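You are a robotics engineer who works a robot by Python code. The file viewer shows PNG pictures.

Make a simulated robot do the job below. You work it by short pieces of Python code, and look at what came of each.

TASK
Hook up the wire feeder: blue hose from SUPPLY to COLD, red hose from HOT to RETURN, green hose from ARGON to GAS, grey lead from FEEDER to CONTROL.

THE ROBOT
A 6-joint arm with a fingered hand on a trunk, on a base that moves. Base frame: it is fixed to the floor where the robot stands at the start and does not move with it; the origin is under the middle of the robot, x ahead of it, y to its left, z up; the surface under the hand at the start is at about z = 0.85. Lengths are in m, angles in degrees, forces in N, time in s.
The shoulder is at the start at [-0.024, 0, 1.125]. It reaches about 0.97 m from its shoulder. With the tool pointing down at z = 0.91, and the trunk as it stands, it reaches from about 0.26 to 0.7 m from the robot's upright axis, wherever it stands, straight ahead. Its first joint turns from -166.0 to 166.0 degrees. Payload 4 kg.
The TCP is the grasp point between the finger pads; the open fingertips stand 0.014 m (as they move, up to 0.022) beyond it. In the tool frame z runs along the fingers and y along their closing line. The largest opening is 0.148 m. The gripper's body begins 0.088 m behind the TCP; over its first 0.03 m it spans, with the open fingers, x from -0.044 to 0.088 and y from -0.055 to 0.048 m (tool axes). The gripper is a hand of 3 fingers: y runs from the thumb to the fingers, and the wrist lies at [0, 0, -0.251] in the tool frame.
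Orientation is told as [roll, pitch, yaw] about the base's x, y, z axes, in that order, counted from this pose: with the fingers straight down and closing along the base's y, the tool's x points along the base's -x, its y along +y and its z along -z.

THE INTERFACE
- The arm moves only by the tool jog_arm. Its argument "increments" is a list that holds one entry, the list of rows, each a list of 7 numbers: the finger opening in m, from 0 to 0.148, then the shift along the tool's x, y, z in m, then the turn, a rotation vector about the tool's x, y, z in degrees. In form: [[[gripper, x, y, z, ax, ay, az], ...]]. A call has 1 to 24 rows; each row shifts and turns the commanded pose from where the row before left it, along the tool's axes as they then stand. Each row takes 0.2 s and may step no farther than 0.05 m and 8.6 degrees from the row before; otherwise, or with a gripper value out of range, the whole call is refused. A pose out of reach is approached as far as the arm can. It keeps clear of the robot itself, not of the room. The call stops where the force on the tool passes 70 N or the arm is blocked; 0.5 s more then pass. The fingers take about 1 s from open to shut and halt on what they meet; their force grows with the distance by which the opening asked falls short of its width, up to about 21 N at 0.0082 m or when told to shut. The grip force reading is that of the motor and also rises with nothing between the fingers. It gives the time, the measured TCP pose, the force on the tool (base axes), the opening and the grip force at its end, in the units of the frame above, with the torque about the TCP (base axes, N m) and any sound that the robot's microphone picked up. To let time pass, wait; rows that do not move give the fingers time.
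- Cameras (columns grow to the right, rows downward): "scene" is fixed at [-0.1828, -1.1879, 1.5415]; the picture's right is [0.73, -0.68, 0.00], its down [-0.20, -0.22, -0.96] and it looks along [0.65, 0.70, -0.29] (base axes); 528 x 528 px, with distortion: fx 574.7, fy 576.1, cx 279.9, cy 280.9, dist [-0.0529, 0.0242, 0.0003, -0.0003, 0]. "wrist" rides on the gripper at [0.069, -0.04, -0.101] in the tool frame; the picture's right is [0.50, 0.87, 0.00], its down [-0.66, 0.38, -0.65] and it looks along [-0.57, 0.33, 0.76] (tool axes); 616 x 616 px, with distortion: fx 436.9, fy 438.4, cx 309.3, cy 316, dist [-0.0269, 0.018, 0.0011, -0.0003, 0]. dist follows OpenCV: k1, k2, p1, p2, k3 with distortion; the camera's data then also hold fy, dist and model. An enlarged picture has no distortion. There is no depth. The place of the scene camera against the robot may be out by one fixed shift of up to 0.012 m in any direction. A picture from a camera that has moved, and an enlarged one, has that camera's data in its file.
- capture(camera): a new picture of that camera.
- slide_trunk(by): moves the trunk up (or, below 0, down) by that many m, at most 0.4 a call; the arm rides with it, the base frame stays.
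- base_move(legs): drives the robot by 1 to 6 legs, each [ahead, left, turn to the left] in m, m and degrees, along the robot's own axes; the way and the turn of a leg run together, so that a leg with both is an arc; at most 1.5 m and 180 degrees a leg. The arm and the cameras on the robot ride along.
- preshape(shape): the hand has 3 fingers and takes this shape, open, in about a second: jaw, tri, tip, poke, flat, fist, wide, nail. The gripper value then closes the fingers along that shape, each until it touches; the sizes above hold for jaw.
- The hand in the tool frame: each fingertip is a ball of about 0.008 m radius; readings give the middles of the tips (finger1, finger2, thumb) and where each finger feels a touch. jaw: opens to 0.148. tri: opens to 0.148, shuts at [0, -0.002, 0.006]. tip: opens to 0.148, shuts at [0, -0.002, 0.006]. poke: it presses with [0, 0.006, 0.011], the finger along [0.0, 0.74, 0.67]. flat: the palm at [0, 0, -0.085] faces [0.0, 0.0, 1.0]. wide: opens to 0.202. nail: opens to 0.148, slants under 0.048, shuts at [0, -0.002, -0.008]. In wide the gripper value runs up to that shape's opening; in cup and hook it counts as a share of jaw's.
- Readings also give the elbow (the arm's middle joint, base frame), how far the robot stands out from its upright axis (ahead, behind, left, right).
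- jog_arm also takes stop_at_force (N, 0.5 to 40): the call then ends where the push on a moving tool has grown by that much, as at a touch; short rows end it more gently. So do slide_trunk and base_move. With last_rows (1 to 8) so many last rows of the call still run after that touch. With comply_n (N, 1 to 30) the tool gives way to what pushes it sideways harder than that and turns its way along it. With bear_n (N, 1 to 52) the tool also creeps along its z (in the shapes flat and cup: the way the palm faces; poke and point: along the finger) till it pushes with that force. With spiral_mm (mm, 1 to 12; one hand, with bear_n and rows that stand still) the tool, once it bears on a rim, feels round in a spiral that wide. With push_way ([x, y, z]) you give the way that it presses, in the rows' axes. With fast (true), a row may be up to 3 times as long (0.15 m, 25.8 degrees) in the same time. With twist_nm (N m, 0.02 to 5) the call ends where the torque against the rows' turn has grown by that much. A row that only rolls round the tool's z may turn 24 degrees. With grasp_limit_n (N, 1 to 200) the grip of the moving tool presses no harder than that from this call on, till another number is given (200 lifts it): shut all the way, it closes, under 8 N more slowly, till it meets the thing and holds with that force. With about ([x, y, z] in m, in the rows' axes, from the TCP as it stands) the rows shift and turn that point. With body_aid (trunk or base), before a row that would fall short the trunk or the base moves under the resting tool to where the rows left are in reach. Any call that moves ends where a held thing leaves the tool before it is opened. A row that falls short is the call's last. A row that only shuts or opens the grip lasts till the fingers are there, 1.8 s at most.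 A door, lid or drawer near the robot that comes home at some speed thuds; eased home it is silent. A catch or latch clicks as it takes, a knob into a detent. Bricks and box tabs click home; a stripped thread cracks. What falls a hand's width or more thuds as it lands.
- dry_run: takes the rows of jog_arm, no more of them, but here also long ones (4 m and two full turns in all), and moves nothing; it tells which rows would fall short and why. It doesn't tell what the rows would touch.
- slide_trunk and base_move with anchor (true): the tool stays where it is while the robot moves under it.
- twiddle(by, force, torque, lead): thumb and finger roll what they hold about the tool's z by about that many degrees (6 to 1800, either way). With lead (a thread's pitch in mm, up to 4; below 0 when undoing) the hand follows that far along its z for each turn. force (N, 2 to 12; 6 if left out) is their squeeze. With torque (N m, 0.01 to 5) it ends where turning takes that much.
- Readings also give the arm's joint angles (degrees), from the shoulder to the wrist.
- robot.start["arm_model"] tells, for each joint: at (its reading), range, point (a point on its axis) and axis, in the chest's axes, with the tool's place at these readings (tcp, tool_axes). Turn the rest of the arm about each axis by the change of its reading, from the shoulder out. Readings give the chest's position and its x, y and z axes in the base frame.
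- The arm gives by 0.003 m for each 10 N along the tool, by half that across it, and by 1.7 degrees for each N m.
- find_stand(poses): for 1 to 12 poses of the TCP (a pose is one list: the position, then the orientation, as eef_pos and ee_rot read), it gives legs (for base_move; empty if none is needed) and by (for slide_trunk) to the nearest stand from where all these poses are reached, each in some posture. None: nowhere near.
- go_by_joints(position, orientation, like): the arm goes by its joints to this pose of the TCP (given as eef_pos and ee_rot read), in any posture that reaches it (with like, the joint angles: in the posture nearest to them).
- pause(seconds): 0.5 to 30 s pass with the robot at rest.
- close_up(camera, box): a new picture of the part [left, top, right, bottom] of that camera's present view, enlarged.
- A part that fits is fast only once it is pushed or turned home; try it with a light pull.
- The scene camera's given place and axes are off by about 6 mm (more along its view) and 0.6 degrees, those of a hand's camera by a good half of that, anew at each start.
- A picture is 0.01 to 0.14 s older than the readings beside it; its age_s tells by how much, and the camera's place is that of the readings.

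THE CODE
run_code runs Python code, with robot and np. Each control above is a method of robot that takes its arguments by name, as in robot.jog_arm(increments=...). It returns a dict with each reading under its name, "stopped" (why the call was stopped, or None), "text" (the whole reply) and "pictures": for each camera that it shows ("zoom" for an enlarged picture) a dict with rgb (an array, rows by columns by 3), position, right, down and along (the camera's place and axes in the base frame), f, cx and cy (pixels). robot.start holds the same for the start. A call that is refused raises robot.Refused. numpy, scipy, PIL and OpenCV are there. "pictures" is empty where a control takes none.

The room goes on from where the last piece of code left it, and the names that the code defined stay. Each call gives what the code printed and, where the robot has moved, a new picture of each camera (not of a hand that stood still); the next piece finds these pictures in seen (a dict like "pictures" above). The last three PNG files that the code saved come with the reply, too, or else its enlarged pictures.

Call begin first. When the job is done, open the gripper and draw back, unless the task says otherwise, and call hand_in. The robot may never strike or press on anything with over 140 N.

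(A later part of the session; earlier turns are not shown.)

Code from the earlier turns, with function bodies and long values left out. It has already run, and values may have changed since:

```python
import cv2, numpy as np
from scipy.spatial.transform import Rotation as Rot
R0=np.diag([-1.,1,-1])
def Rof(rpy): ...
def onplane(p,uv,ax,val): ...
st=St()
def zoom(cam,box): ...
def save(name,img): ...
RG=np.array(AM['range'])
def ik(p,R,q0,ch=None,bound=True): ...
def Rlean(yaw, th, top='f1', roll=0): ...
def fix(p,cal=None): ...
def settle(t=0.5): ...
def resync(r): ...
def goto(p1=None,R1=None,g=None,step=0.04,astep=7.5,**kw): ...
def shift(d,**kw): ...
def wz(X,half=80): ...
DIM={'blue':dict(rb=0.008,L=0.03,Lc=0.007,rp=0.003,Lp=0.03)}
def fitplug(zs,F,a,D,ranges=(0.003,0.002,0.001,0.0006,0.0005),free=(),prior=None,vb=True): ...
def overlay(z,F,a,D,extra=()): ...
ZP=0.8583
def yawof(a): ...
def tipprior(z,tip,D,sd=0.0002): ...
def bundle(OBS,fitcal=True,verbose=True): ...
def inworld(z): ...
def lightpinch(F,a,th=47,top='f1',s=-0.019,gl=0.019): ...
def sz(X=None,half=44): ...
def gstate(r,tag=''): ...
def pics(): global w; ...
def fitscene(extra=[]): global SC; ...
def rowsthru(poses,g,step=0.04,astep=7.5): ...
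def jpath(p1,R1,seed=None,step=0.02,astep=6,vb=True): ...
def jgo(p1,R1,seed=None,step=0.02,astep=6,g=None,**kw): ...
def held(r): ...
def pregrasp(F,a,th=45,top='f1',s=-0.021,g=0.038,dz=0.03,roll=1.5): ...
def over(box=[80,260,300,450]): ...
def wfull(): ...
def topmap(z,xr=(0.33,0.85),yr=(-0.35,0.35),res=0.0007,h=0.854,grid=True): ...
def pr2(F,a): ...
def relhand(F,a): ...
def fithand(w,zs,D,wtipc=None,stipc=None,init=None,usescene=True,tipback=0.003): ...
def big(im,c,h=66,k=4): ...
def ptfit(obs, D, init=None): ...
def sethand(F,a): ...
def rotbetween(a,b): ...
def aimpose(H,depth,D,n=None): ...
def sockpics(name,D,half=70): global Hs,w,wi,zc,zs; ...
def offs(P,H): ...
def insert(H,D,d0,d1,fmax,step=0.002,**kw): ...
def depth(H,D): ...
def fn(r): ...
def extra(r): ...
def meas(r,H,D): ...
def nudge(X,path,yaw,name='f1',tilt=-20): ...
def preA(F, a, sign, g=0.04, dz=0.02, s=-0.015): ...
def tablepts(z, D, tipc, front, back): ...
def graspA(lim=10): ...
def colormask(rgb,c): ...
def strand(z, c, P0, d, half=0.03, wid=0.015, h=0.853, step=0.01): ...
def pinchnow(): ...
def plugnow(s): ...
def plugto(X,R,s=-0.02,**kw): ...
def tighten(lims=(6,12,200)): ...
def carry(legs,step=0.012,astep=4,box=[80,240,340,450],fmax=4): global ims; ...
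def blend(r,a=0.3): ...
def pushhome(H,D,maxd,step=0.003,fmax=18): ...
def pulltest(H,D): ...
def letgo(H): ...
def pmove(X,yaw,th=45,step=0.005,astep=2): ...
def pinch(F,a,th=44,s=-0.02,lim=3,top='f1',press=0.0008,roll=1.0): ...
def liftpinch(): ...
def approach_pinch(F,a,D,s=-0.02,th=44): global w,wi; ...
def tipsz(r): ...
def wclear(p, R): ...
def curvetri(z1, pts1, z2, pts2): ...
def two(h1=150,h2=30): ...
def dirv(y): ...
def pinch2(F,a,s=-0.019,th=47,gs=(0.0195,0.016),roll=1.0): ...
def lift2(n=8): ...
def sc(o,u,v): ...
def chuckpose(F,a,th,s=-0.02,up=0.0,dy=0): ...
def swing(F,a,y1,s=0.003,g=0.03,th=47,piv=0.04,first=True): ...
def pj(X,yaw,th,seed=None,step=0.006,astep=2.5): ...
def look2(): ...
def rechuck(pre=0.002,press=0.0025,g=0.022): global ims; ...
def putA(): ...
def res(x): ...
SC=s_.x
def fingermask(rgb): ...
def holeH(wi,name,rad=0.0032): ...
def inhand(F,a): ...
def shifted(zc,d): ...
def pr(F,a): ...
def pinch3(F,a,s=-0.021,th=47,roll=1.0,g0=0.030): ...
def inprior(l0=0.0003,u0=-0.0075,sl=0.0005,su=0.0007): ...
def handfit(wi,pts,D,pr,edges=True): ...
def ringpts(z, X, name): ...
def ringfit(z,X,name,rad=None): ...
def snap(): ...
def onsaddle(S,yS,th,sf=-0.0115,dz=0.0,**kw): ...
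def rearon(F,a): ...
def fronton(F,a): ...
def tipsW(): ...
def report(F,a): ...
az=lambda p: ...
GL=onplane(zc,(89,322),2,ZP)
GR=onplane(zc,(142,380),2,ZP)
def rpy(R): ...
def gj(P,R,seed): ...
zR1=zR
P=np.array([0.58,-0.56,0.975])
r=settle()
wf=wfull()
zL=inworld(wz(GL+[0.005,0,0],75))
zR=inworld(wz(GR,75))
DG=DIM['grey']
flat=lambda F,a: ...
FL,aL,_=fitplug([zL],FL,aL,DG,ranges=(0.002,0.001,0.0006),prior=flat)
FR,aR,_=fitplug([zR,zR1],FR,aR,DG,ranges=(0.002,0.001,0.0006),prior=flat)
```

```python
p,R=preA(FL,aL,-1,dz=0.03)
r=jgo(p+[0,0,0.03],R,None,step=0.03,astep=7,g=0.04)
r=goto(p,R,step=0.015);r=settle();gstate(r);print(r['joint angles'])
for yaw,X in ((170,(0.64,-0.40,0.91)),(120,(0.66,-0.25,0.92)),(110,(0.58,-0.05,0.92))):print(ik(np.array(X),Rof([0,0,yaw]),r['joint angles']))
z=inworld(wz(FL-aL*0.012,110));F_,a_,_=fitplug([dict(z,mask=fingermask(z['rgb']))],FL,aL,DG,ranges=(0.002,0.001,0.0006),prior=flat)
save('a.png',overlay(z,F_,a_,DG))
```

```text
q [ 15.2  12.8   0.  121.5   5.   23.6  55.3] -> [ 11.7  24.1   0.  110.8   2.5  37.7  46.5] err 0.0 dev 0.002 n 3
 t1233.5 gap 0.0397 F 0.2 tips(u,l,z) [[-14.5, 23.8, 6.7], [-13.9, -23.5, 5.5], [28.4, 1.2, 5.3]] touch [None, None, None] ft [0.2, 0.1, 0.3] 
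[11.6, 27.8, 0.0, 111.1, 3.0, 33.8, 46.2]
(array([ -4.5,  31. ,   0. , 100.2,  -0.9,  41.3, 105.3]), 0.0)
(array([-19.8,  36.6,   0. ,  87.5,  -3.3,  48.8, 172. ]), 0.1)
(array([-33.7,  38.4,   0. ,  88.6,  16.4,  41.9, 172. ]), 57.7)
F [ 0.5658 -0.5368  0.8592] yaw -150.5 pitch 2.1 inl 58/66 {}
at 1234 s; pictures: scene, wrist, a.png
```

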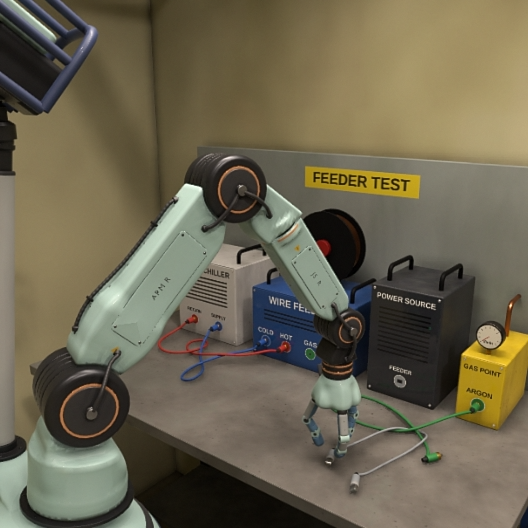

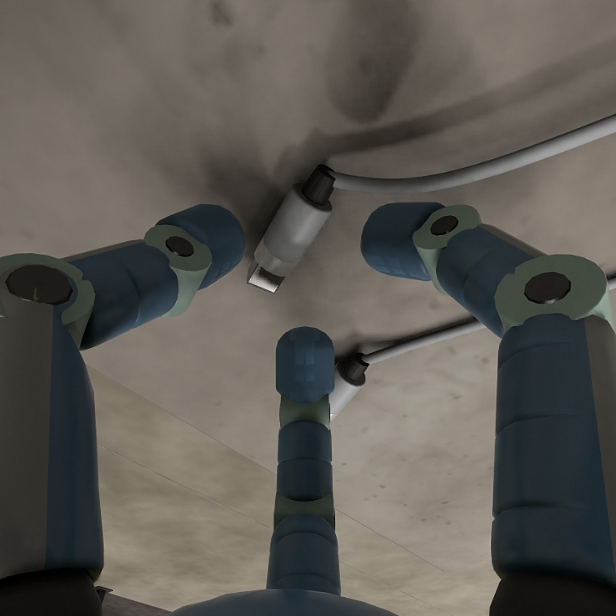

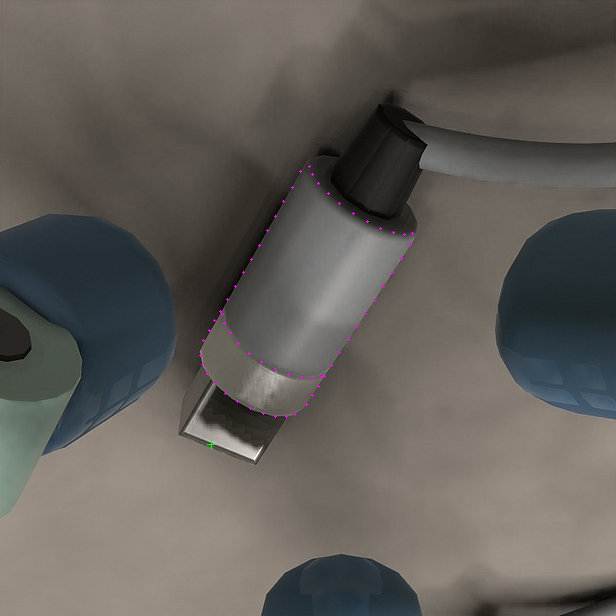

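```python
FL,aL=(FL+F_)/2,dirv(-150.2)
r=shift([0,0,0.03],step=0.03)
p,R=preA(FL,aL,1,dz=0.03)
r=jgo(p+[0,0,0.02],R,[11,25,0,111,3,35,-134],step=0.03,astep=7.5,g=0.04)
r=goto(p,R,step=0.015);r=settle();print(r['joint angles'])
z=inworld(wz(FL-aL*0.012,110));F_,a_,_=fitplug([dict(z,mask=fingermask(z['rgb']))],FL,aL,DG,ranges=(0.003,0.002,0.001,0.0006),prior=flat)
save('a.png',overlay(z,F_,a_,DG))
```

```text
q [ 11.7  24.2   0.  110.8   2.6  37.8  46.4] -> [  10.8   24.5    0.   112.3    2.4   35.8 -132.3] err 0.0 dev 0.001 n 24
[10.8, 27.2, 0.0, 112.3, 2.5, 33.4, -132.4]
F [ 0.5664 -0.5374  0.8583] yaw -150.2 pitch -0.1 inl 65/66 {}
at 1241 s; pictures: scene, wrist, a.png
```

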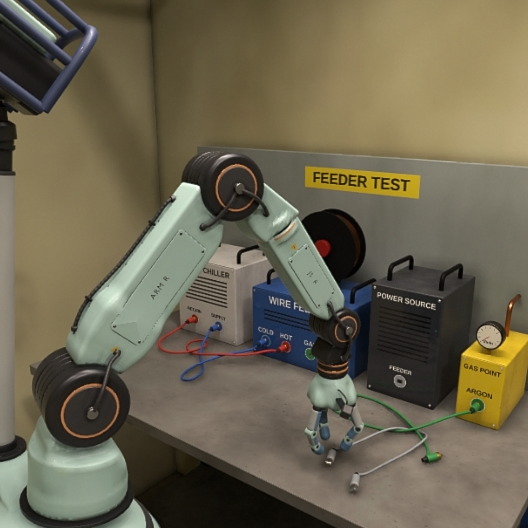

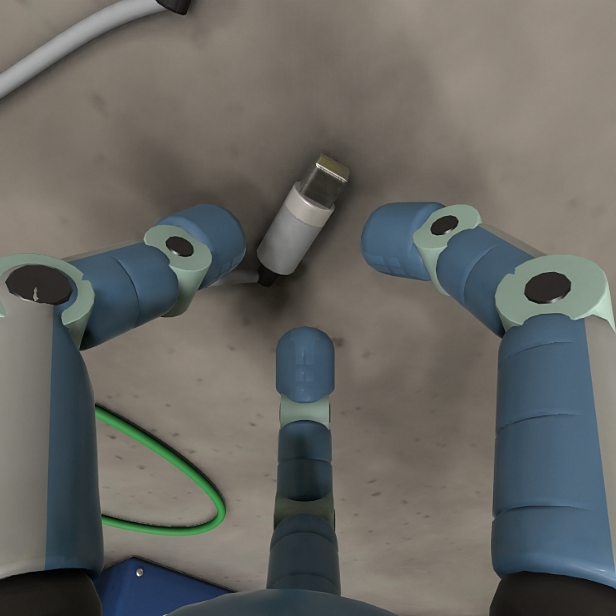

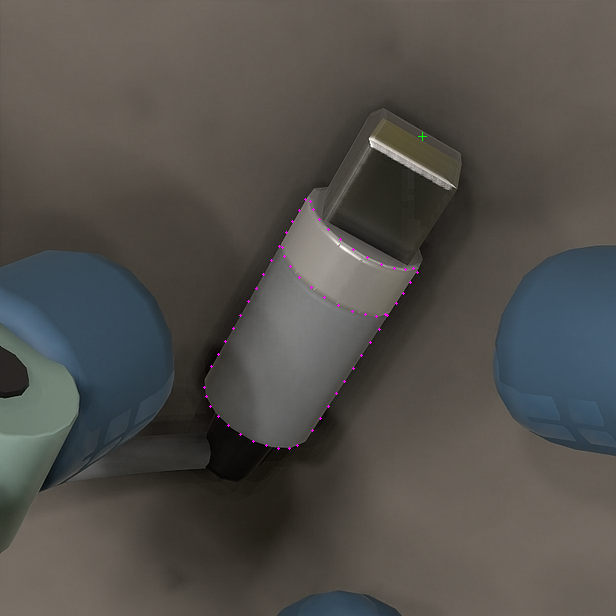

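```python
FL,aL=F_,dirv(yawof(a_))
p,R=preA(FL,aL,1,dz=0.03)
r=graspA(9)
st.Ft=st.gR.T@(FL-st.gp);st.at=st.gR.T@aL
r=shift([0,0,0.015],step=0.003);gstate(r)
z=inworld(wz(plugnow(-0.012),110));save('a.png',overlay(z,plugnow(0),st.cR@st.at,DG))
```

```text
STOPPED stopped in row 6: the force on the tool changed by as much as was asked; the commanded pose now lies on the row's line, as far along as the tool got
 t1244.2 gap 0.0333 F 0.0 tips(u,l,z) [[-11.6, 21.1, 6.1], [-11.5, -20.4, 6.4], [23.6, 0.7, 5.7]] touch [[-1.2, -2.5, 9.2], None, None] ft [0.0, -0.3, -0.1] stopped in row 6: the force on the tool changed by as much as was asked; the commanded pose now lies on the row's line, as far along as the tool got
touch at [-0.7051  1.3027  0.9   ]
 t1245.9 gap 0.0226 F 2.8 tips(u,l,z) [[-9.3, 13.9, 4.2], [-9.3, -13.5, 4.6], [19.4, 0.4, 5.6]] touch [[7.4, 0.2, 2.6], [4.6, 0.6, 2.3], [-7.0, -0.6, 0.7]] ft [-0.1, 0.6, 1.3] 
 t1246.9 gap 0.0217 F 6.1 tips(u,l,z) [[-8.5, 13.2, 4.7], [-8.4, -14.3, 5.4], [19.4, 0.4, 5.6]] touch [[6.0, -1.1, 1.4], [5.2, 1.8, 0.7], [-5.6, -0.4, 0.6]] ft [0.0, 1.4, 0.4] 
 t1248.6 gap 0.022 F 6.5 tips(u,l,z) [[-8.5, 13.2, 4.7], [-8.4, -14.3, 5.4], [19.4, 0.4, 5.6]] touch [[5.6, 0.5, 1.3], [5.3, 2.0, 1.4], [-6.1, 0.1, 0.4]] ft [-0.2, -0.1, 0.9] 
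 t1250.0 gap 0.0217 F 6.6 tips(u,l,z) [[-8.5, 13.8, 5.0], [-9.1, -15.1, 5.1], [19.4, 0.4, 5.6]] touch [[7.1, -0.3, 2.1], [6.1, 2.3, 1.1], [-6.2, -0.9, 0.0]] ft [0.7, -0.1, 0.0]
at 1250 s; pictures: scene, wrist, a.png
```

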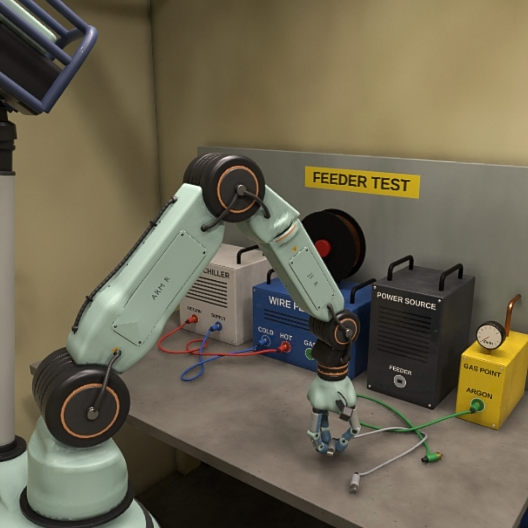

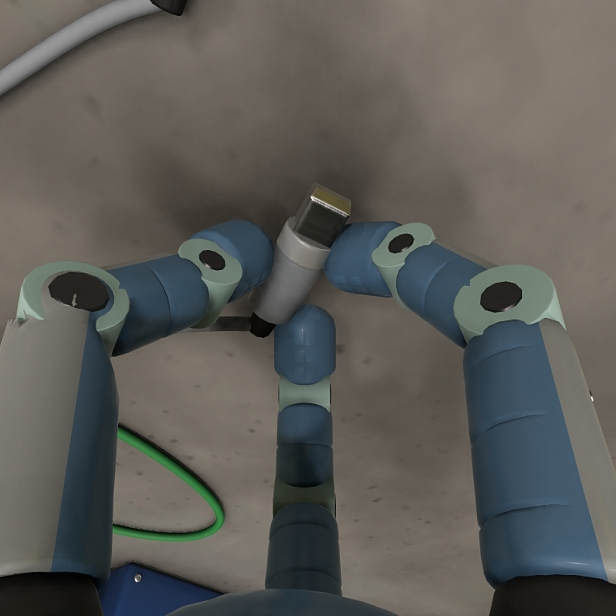

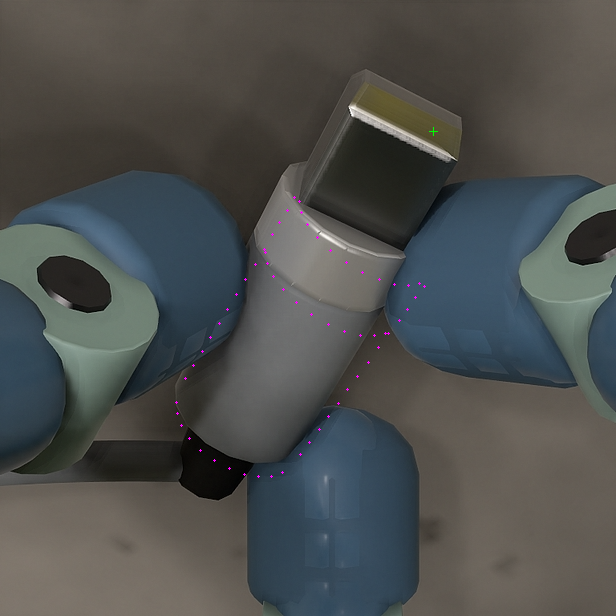

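```python
def dragA(legs,sign,box=[290,330,528,528],f=4):
    ims=[]
    for X,hd in legs:
        R=Rof([0,0,hd+(180 if sign>0 else 0)])
        r=plugto(np.array(X),R,s=-0.015,step=0.008,astep=4,stop_at_force=f);gstate(r);print(r['joint angles'])
        ims.append(zoom('scene',box)['rgb'])
        if not held(r):print('HALT');break
    save('c.png',np.hstack(ims[-3:]));return r
r=dragA([((0.62,-0.45,0.90),170),((0.66,-0.36,0.90),135),((0.68,-0.27,0.905),115)],1,box=[260,320,500,528])
```

```text
t1254.2 gap 0.0202 F 6.1 tips(u,l,z) [[-7.9, 13.2, 6.1], [-9.0, -14.9, 5.3], [19.4, 0.4, 5.6]] touch [[6.0, -0.0, 0.3], [5.5, 1.5, 1.1], [-6.3, -0.7, 0.6]] ft [-0.6, -0.1, 0.0] 
[0.6, 29.2, 0.0, 104.7, 0.1, 38.3, -80.5]
 t1258.5 gap 0.021 F 6.2 tips(u,l,z) [[-7.9, 13.2, 6.1], [-8.7, -15.2, 5.6], [19.4, 0.4, 5.6]] touch [[5.6, -0.6, 0.9], [5.6, 2.7, -0.5], [-6.4, 0.0, 0.2]] ft [0.1, -0.8, 0.4] 
[-8.7, 34.8, 0.0, 93.5, -1.3, 44.1, -35.5]
 t1262.8 gap 0.0215 F 6.7 tips(u,l,z) [[-8.6, 14.5, 5.0], [-8.7, -15.2, 5.6], [19.4, 0.4, 5.6]] touch [[6.0, -1.6, 1.0], [5.7, 1.3, -0.2], [-6.1, -0.8, -0.3]] ft [0.5, -0.4, 0.4] 
[-17.2, 39.6, 0.0, 83.2, -2.9, 49.8, -5.9]
at 1263 s; pictures: scene, wrist, c.png
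```

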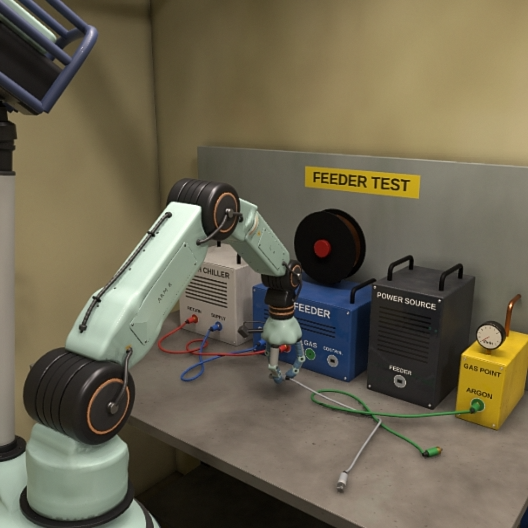

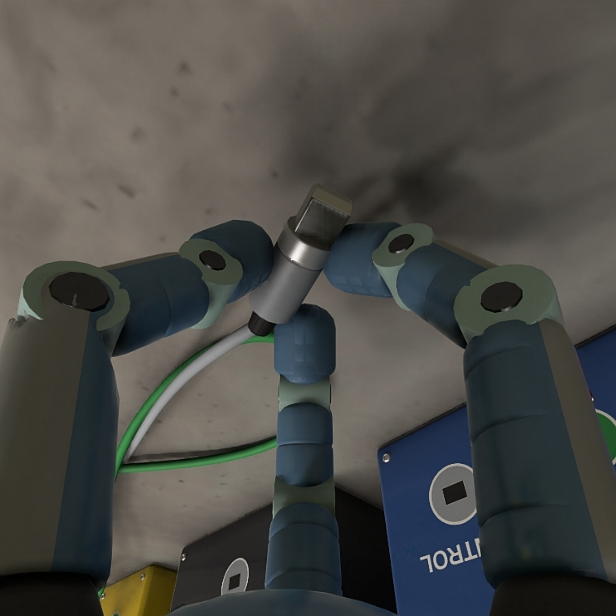

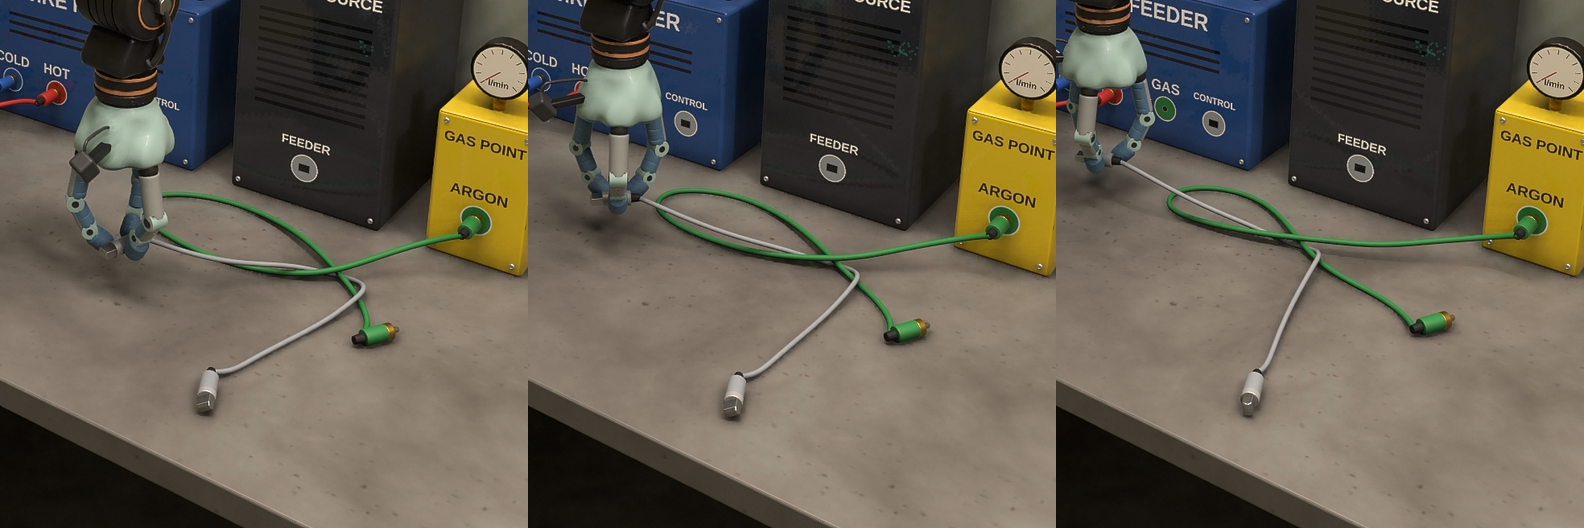

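```python
r=dragA([((0.675,-0.22,0.905),110),((0.67,-0.17,0.91),108),((0.66,-0.12,0.91),108)],1,box=[260,320,500,528],f=3)
```

```text
t1266.1 gap 0.0215 F 6.4 tips(u,l,z) [[-8.6, 14.5, 5.0], [-8.7, -15.2, 5.6], [19.4, 0.4, 5.6]] touch [[6.6, -2.0, 0.7], [5.0, 1.6, 0.2], [-6.3, 0.0, 0.5]] ft [0.4, -1.2, -0.2] 
[-21.9, 41.7, 0.0, 79.4, -3.3, 52.0, 4.0]
 t1268.7 gap 0.0215 F 6.3 tips(u,l,z) [[-8.6, 14.5, 5.0], [-8.7, -15.2, 5.6], [19.4, 0.4, 5.6]] touch [[7.1, -2.1, 1.8], [5.6, 2.3, -0.2], [-5.9, -0.7, 0.1]] ft [0.4, -0.1, -0.5] 
[-26.5, 43.7, 0.0, 74.9, -4.0, 54.8, 10.9]
 t1271.8 gap 0.0215 F 6.4 tips(u,l,z) [[-8.6, 14.5, 5.0], [-8.7, -15.2, 5.6], [19.4, 0.4, 5.6]] touch [[7.4, -0.5, 1.0], [5.3, 1.6, 0.3], [-6.7, 0.0, 0.6]] ft [0.5, -0.6, 0.0] 
[-31.0, 46.5, 0.0, 69.9, -4.5, 57.3, 15.4]
at 1272 s; pictures: scene, wrist, c.png
```

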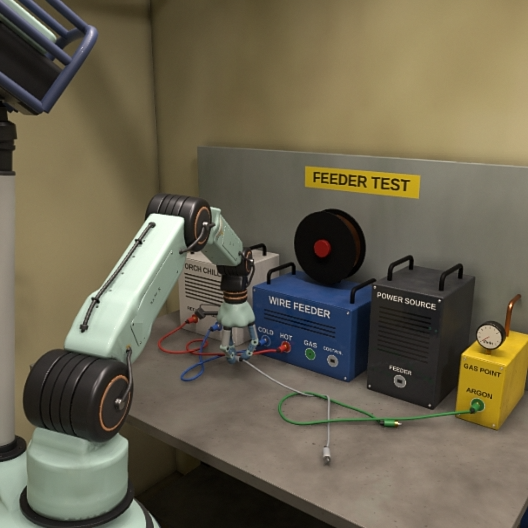

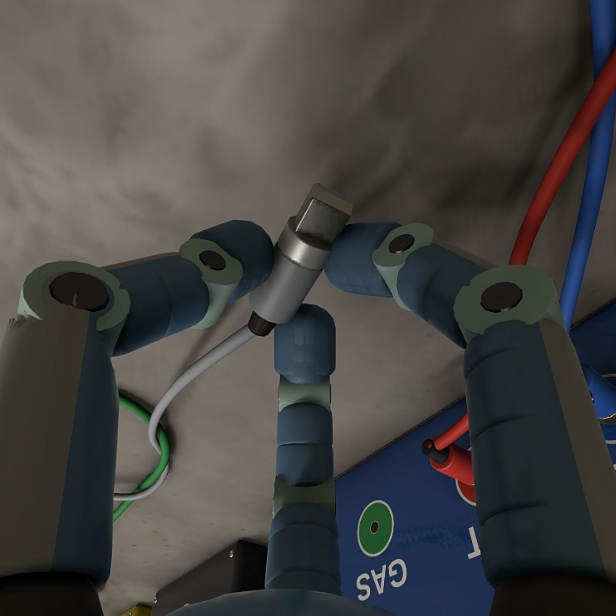

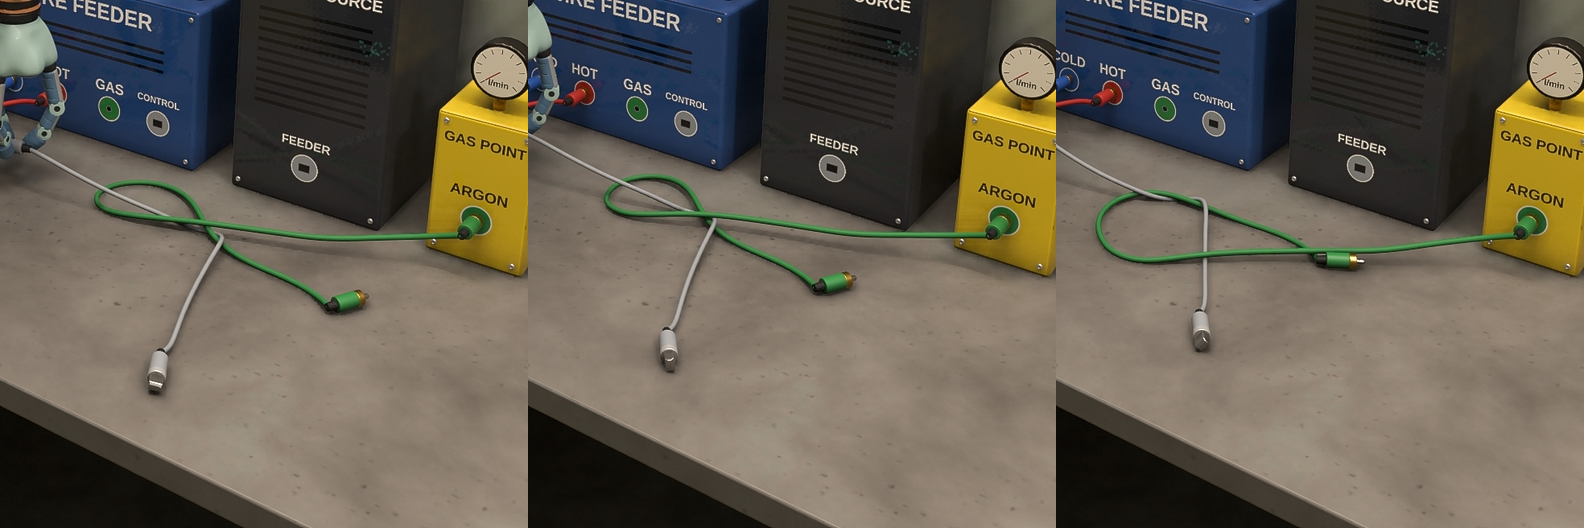

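```python
def smap(box=[240,330,480,528],xr=(0.45,0.95),yr=(-0.75,-0.05),res=0.0009):
    z=fix(zoom('scene',box),SC);return topmap(z,xr,yr,res)
save('a.png',smap());save('b.png',zoom('scene',[270,370,410,470])['rgb'])
```

```text
at 1272 s; pictures: a.png, b.png
```

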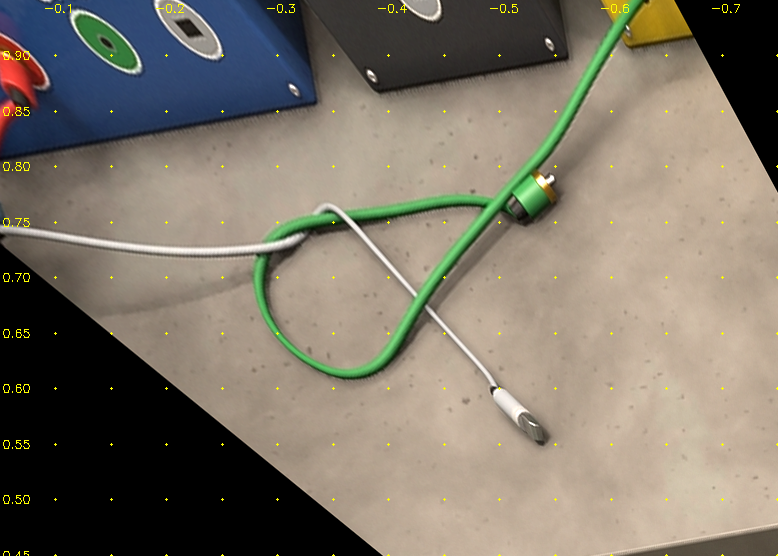

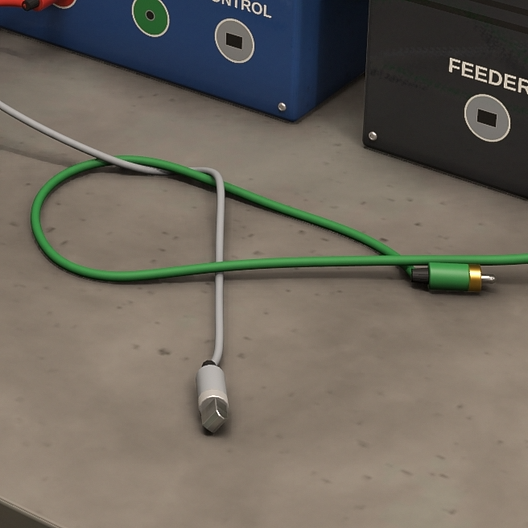

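```python
r=dragA([((0.625,-0.06,0.915),115),((0.585,0.0,0.92),118),((0.54,0.055,0.92),120)],1,box=[200,310,440,510],f=3)
```

```text
t1275.2 gap 0.0215 F 6.7 tips(u,l,z) [[-8.6, 14.5, 5.0], [-8.7, -15.2, 5.6], [19.4, 0.4, 5.6]] touch [[6.0, -0.6, 0.3], [5.5, 2.1, 1.0], [-6.1, -0.6, 0.6]] ft [0.5, 0.6, 0.2] 
[-37.4, 47.3, 0.0, 68.3, -5.6, 58.7, 15.4]
 t1278.9 gap 0.0215 F 5.9 tips(u,l,z) [[-8.6, 14.5, 5.0], [-8.7, -15.2, 5.6], [19.4, 0.4, 5.6]] touch [[6.8, -0.5, 1.1], [6.1, 2.4, 0.3], [-6.7, 0.0, 0.2]] ft [0.4, -0.7, -0.8] 
[-43.8, 48.6, 0.0, 65.8, -5.8, 60.1, 18.7]
 t1282.2 gap 0.0215 F 5.7 tips(u,l,z) [[-8.6, 14.5, 5.0], [-8.7, -15.2, 5.6], [19.4, 0.4, 5.6]] touch [[6.3, -0.4, 1.0], [5.4, 2.0, 0.5], [-6.6, -0.3, 0.5]] ft [0.8, -0.7, -0.6] 
[-50.2, 50.8, 0.0, 62.5, -6.4, 61.8, 23.2]
at 1283 s; pictures: scene, wrist, c.png
```

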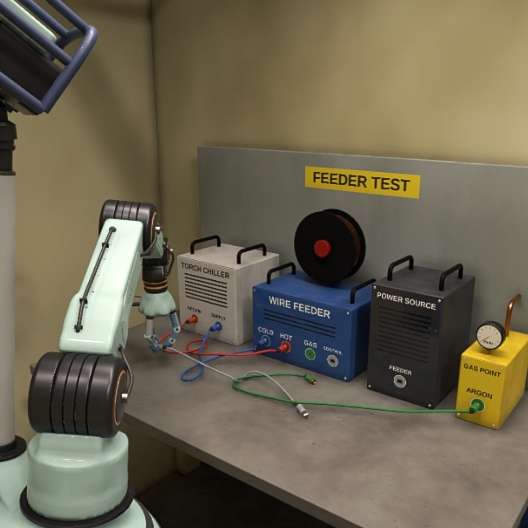

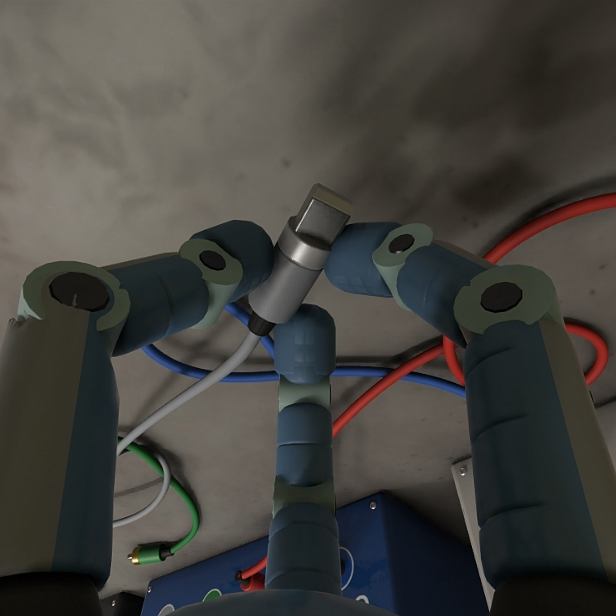

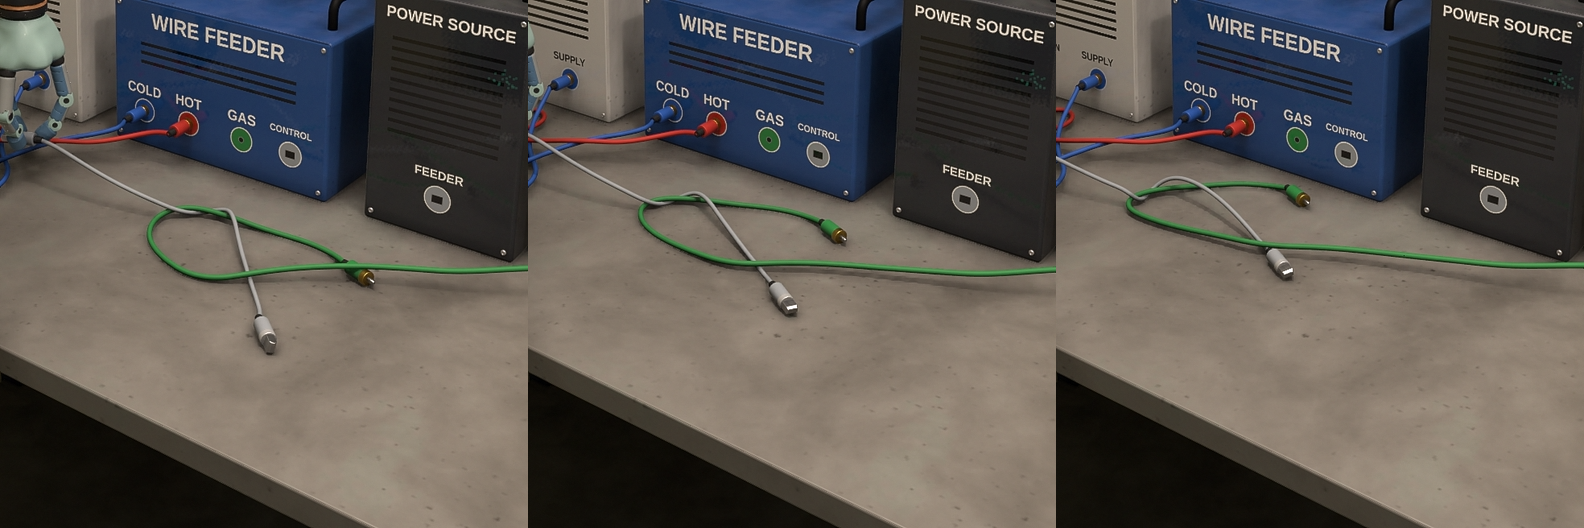

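```python
r=dragA([((0.50,0.09,0.94),122),((0.45,0.125,0.96),125),((0.40,0.155,0.98),128)],1,box=[170,310,370,480],f=3)
```

```text
t1285.2 gap 0.0215 F 6.1 tips(u,l,z) [[-8.6, 14.5, 5.0], [-8.7, -15.2, 5.6], [19.4, 0.4, 5.6]] touch [[6.3, -0.5, 1.3], [5.9, 1.7, -0.3], [-6.4, -0.2, 0.4]] ft [0.6, -0.3, -0.5] 
[-55.1, 50.8, 0.0, 60.0, -6.7, 65.2, 25.9]
 t1288.4 gap 0.0214 F 6.1 tips(u,l,z) [[-8.6, 14.5, 5.0], [-8.7, -15.2, 5.6], [19.4, 0.4, 5.6]] touch [[6.5, -0.4, 0.8], [5.6, 2.3, 0.4], [-5.9, -0.8, -0.1]] ft [0.0, -0.2, -0.1] 
[-60.6, 50.5, 0.0, 58.4, -7.1, 67.6, 28.3]
 t1291.8 gap 0.0214 F 6.1 tips(u,l,z) [[-8.6, 14.5, 5.0], [-8.7, -15.2, 5.6], [19.4, 0.4, 5.6]] touch [[6.9, -1.0, 1.4], [5.7, 2.5, 0.7], [-6.7, -0.7, 0.4]] ft [-0.3, -0.4, -0.2] 
[-66.1, 50.3, 0.0, 56.6, -7.6, 69.9, 30.6]
at 1292 s; pictures: scene, wrist, c.png
```

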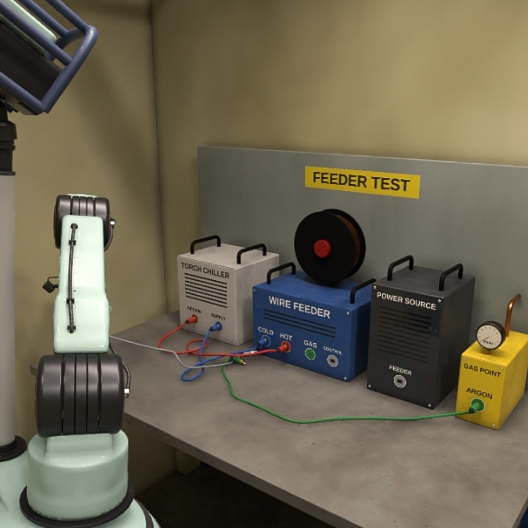

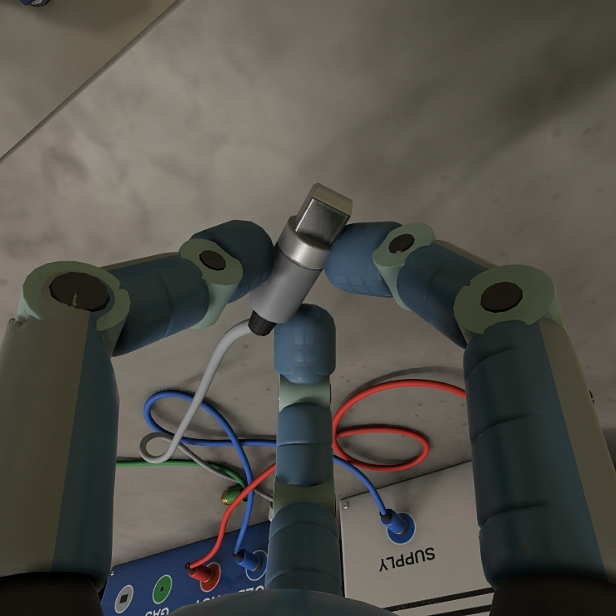

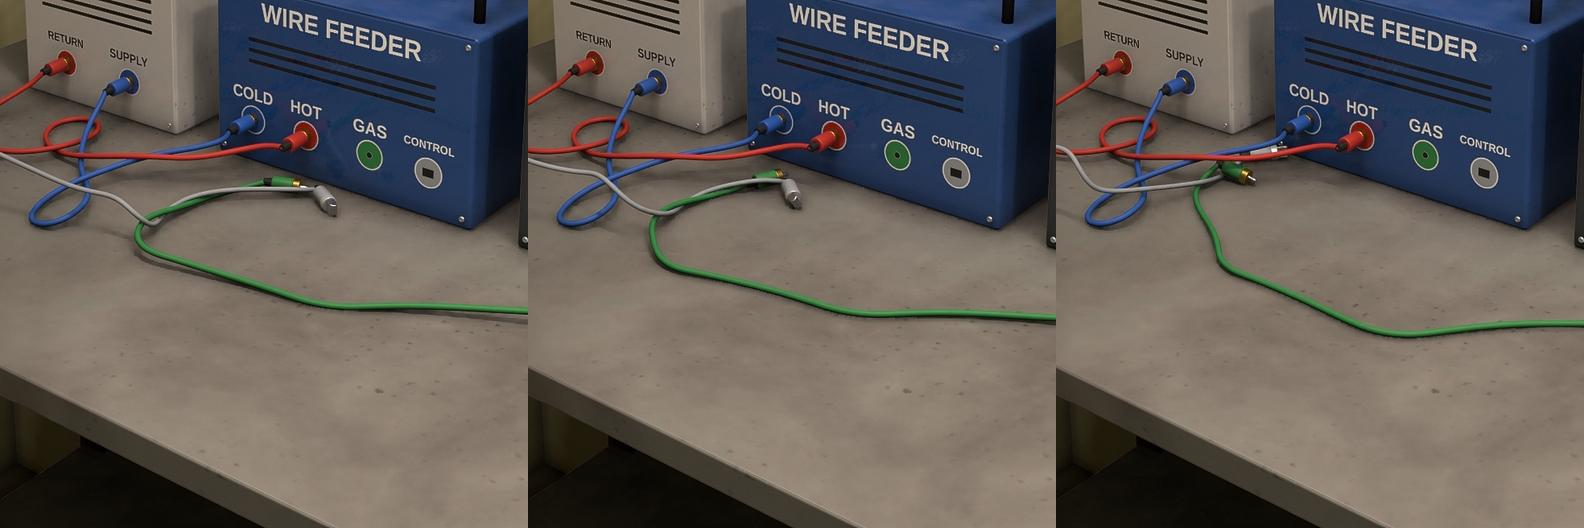

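```python
save('a.png',zoom('scene',[200,335,280,395])['rgb'])
z=inworld(wz(np.array([0.70,-0.06,0.858]),60));save('b.png',np.clip(z['rgb']*1.6,0,255))
save('c.png',smap([170,320,330,440],(0.45,0.90),(-0.35,0.15),0.0007))
```

```text
at 1292 s; pictures: a.png, b.png, c.png
```

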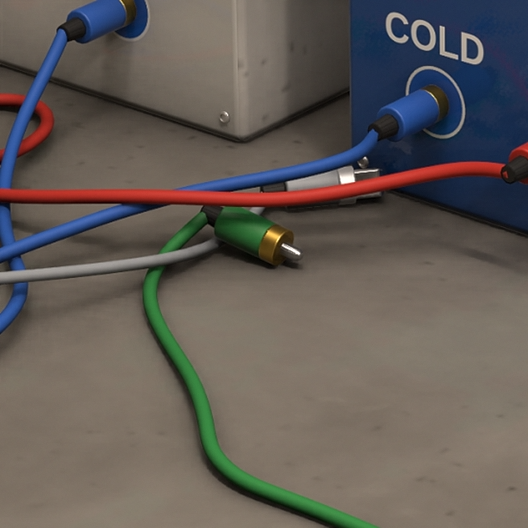

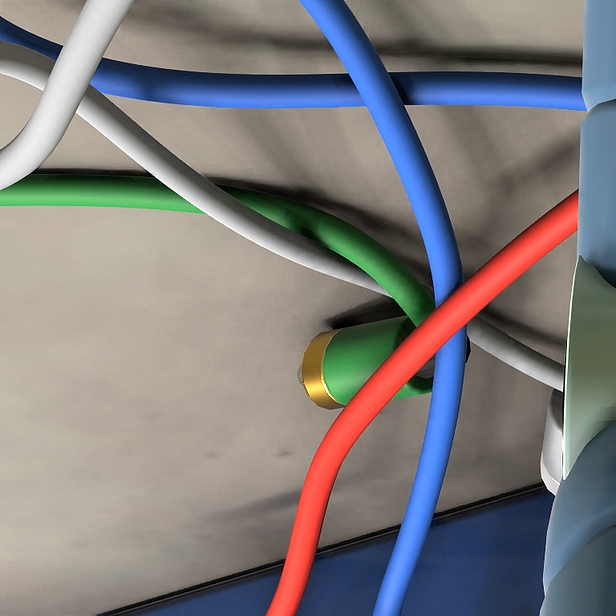

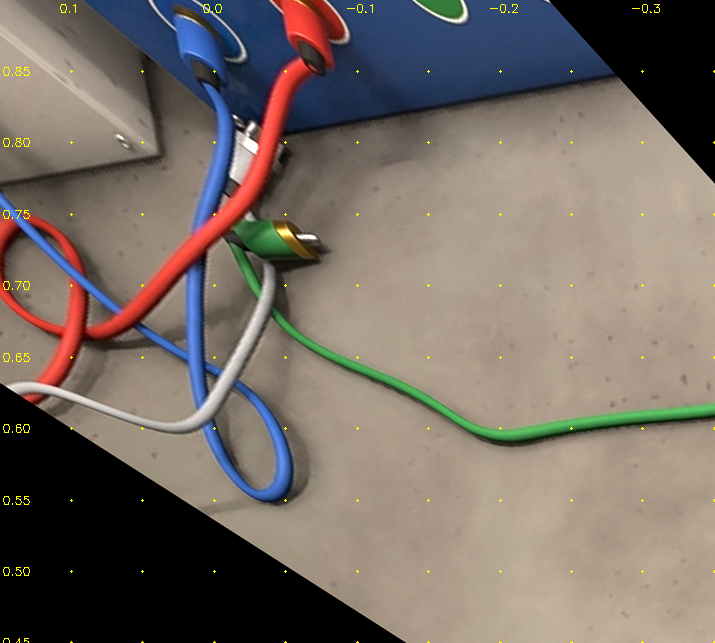

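```python
r=dragA([((0.39,0.02,0.98),160),((0.40,-0.12,0.97),190),((0.43,-0.24,0.96),215)],1,box=[150,310,350,480],f=3)
```

```text
t1297.9 gap 0.0216 F 6.4 tips(u,l,z) [[-8.6, 14.5, 5.0], [-8.7, -15.2, 5.6], [19.4, 0.4, 5.6]] touch [[6.4, -0.7, 1.9], [5.9, 2.9, 0.5], [-6.5, -0.1, 0.5]] ft [-0.8, -0.7, -0.5] 
[-61.4, 30.1, 0.0, 93.5, -8.6, 52.9, -3.2]
 t1303.9 gap 0.0216 F 6.1 tips(u,l,z) [[-8.6, 14.5, 5.0], [-7.6, -14.8, 5.2], [19.4, 0.4, 5.6]] touch [[6.7, -0.7, 1.9], [3.6, 2.5, 1.5], [-6.6, -0.8, 0.2]] ft [0.0, 0.2, -0.2] 
[-51.1, 16.5, 0.0, 117.2, -8.7, 41.9, -42.2]
 t1309.2 gap 0.0216 F 5.7 tips(u,l,z) [[-8.6, 14.5, 5.0], [-8.4, -13.6, 5.2], [19.4, 0.4, 5.6]] touch [[7.1, -0.6, 2.2], [6.0, 1.5, 0.8], [-5.9, -1.3, 1.1]] ft [-0.6, -0.2, -0.7] 
[-35.0, 9.1, 0.0, 129.3, -7.5, 35.5, -83.9]
at 1309 s; pictures: scene, wrist, c.png
```

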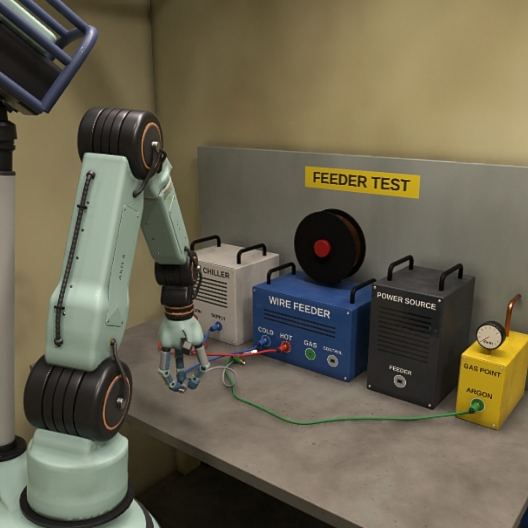

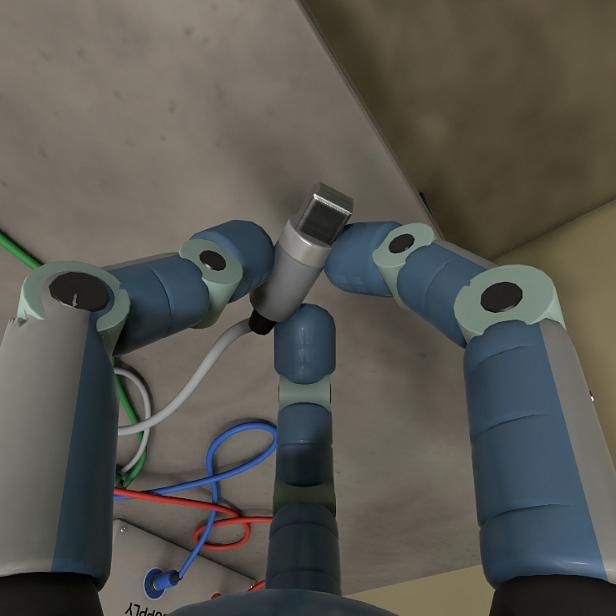

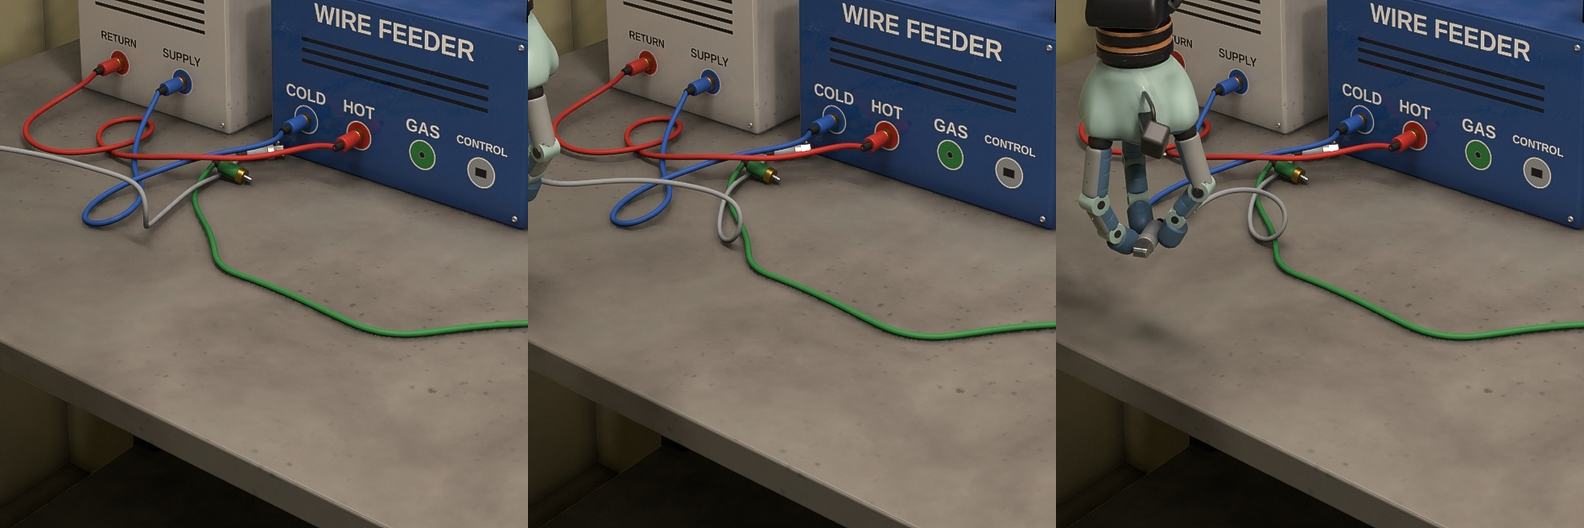

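```python
r=dragA([((0.46,-0.35,0.95),228),((0.50,-0.45,0.94),235),((0.54,-0.55,0.93),235)],1,box=[190,310,410,500],f=3)
```

```text
t1314.3 gap 0.0216 F 6.8 tips(u,l,z) [[-8.6, 14.5, 5.0], [-8.4, -13.6, 5.2], [19.4, 0.4, 5.6]] touch [[7.4, -0.4, 2.1], [5.2, 1.3, 0.1], [-6.3, -0.2, 0.5]] ft [-0.5, 0.0, -0.1] 
[-16.3, 7.5, 0.0, 132.9, -3.9, 32.4, -118.5]
 t1319.0 gap 0.0216 F 6.5 tips(u,l,z) [[-8.6, 14.5, 5.0], [-8.4, -13.6, 5.2], [19.4, 0.4, 5.6]] touch [[7.4, -0.8, 2.2], [5.6, 1.7, 1.2], [-6.1, -0.8, 1.0]] ft [0.3, -0.2, -0.7] 
[1.0, 11.2, 0.0, 128.9, 0.2, 32.0, -145.8]
 t1323.9 gap 0.0216 F 6.2 tips(u,l,z) [[-8.6, 14.5, 5.0], [-8.4, -13.6, 5.2], [19.4, 0.4, 5.6]] touch [[6.9, -0.3, 1.9], [5.1, 2.2, 1.0], [-6.0, -0.8, -0.1]] ft [0.2, 0.6, -0.6] 
[14.7, 18.4, 0.0, 119.2, 3.5, 34.8, -162.1]
at 1324 s; pictures: scene, wrist, c.png
```

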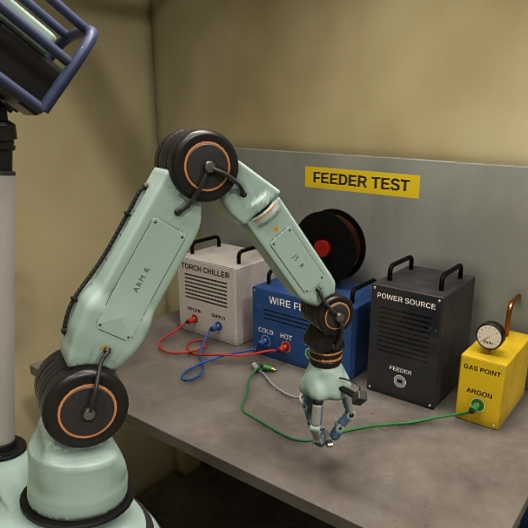

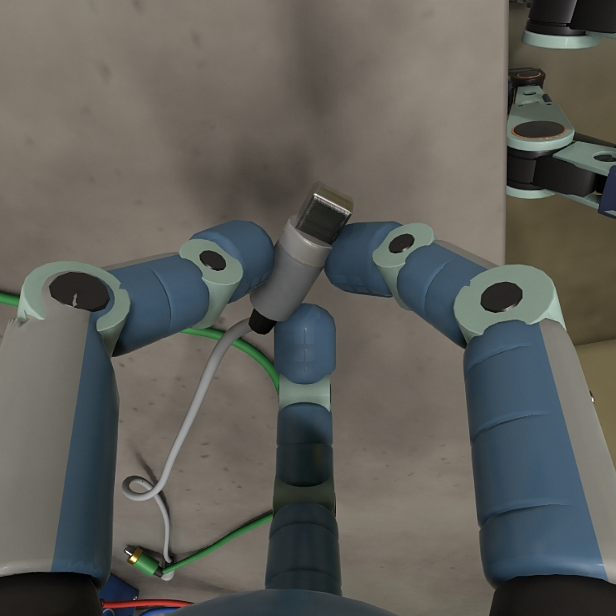

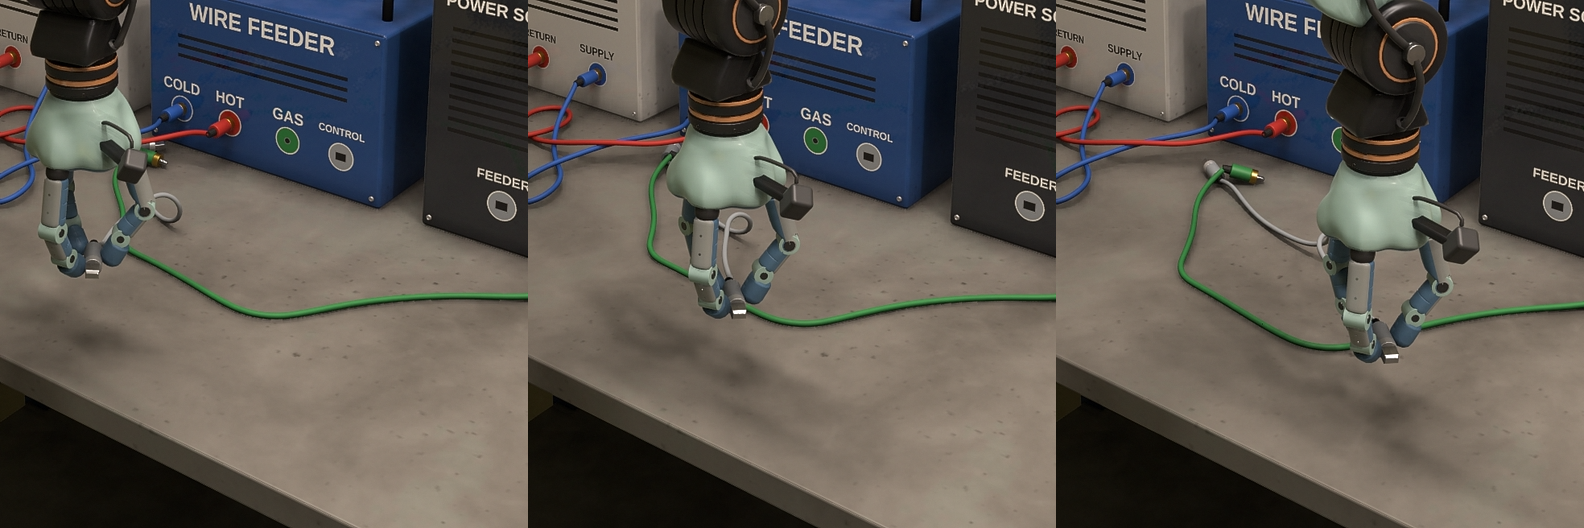

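```python
r=dragA([((0.56,-0.60,0.95),228),((0.575,-0.65,0.97),222),((0.59,-0.70,0.99),216)],1,box=[220,330,420,500],f=3)
```

```text
t1326.7 gap 0.0216 F 5.8 tips(u,l,z) [[-8.6, 14.5, 5.0], [-8.4, -13.6, 5.2], [19.4, 0.4, 5.6]] touch [[6.6, -0.2, 1.7], [5.8, 1.1, 0.9], [-5.9, -1.0, -0.1]] ft [0.5, 0.6, -0.8] 
[20.4, 20.4, 0.0, 111.2, 4.1, 41.7, -161.6]
 t1329.4 gap 0.0216 F 6.4 tips(u,l,z) [[-8.6, 14.5, 5.0], [-8.7, -13.3, 5.4], [17.5, -0.0, 5.1]] touch [[6.7, -2.1, 2.3], [4.3, 2.2, 0.4], [-4.2, -0.5, 1.2]] ft [0.8, 0.0, 0.2] 
[25.4, 22.5, 0.0, 103.6, 4.6, 47.1, -160.4]
 t1332.2 gap 0.0216 F 6.1 tips(u,l,z) [[-8.6, 14.5, 5.0], [-8.7, -13.3, 5.4], [17.5, -0.0, 5.1]] touch [[6.2, -1.1, 2.2], [4.3, 1.9, -0.1], [-5.0, -0.6, 1.0]] ft [-0.1, 0.0, -0.1] 
[29.8, 25.6, 0.0, 94.4, 4.9, 53.7, -158.5]
at 1332 s; pictures: scene, wrist, c.png
```

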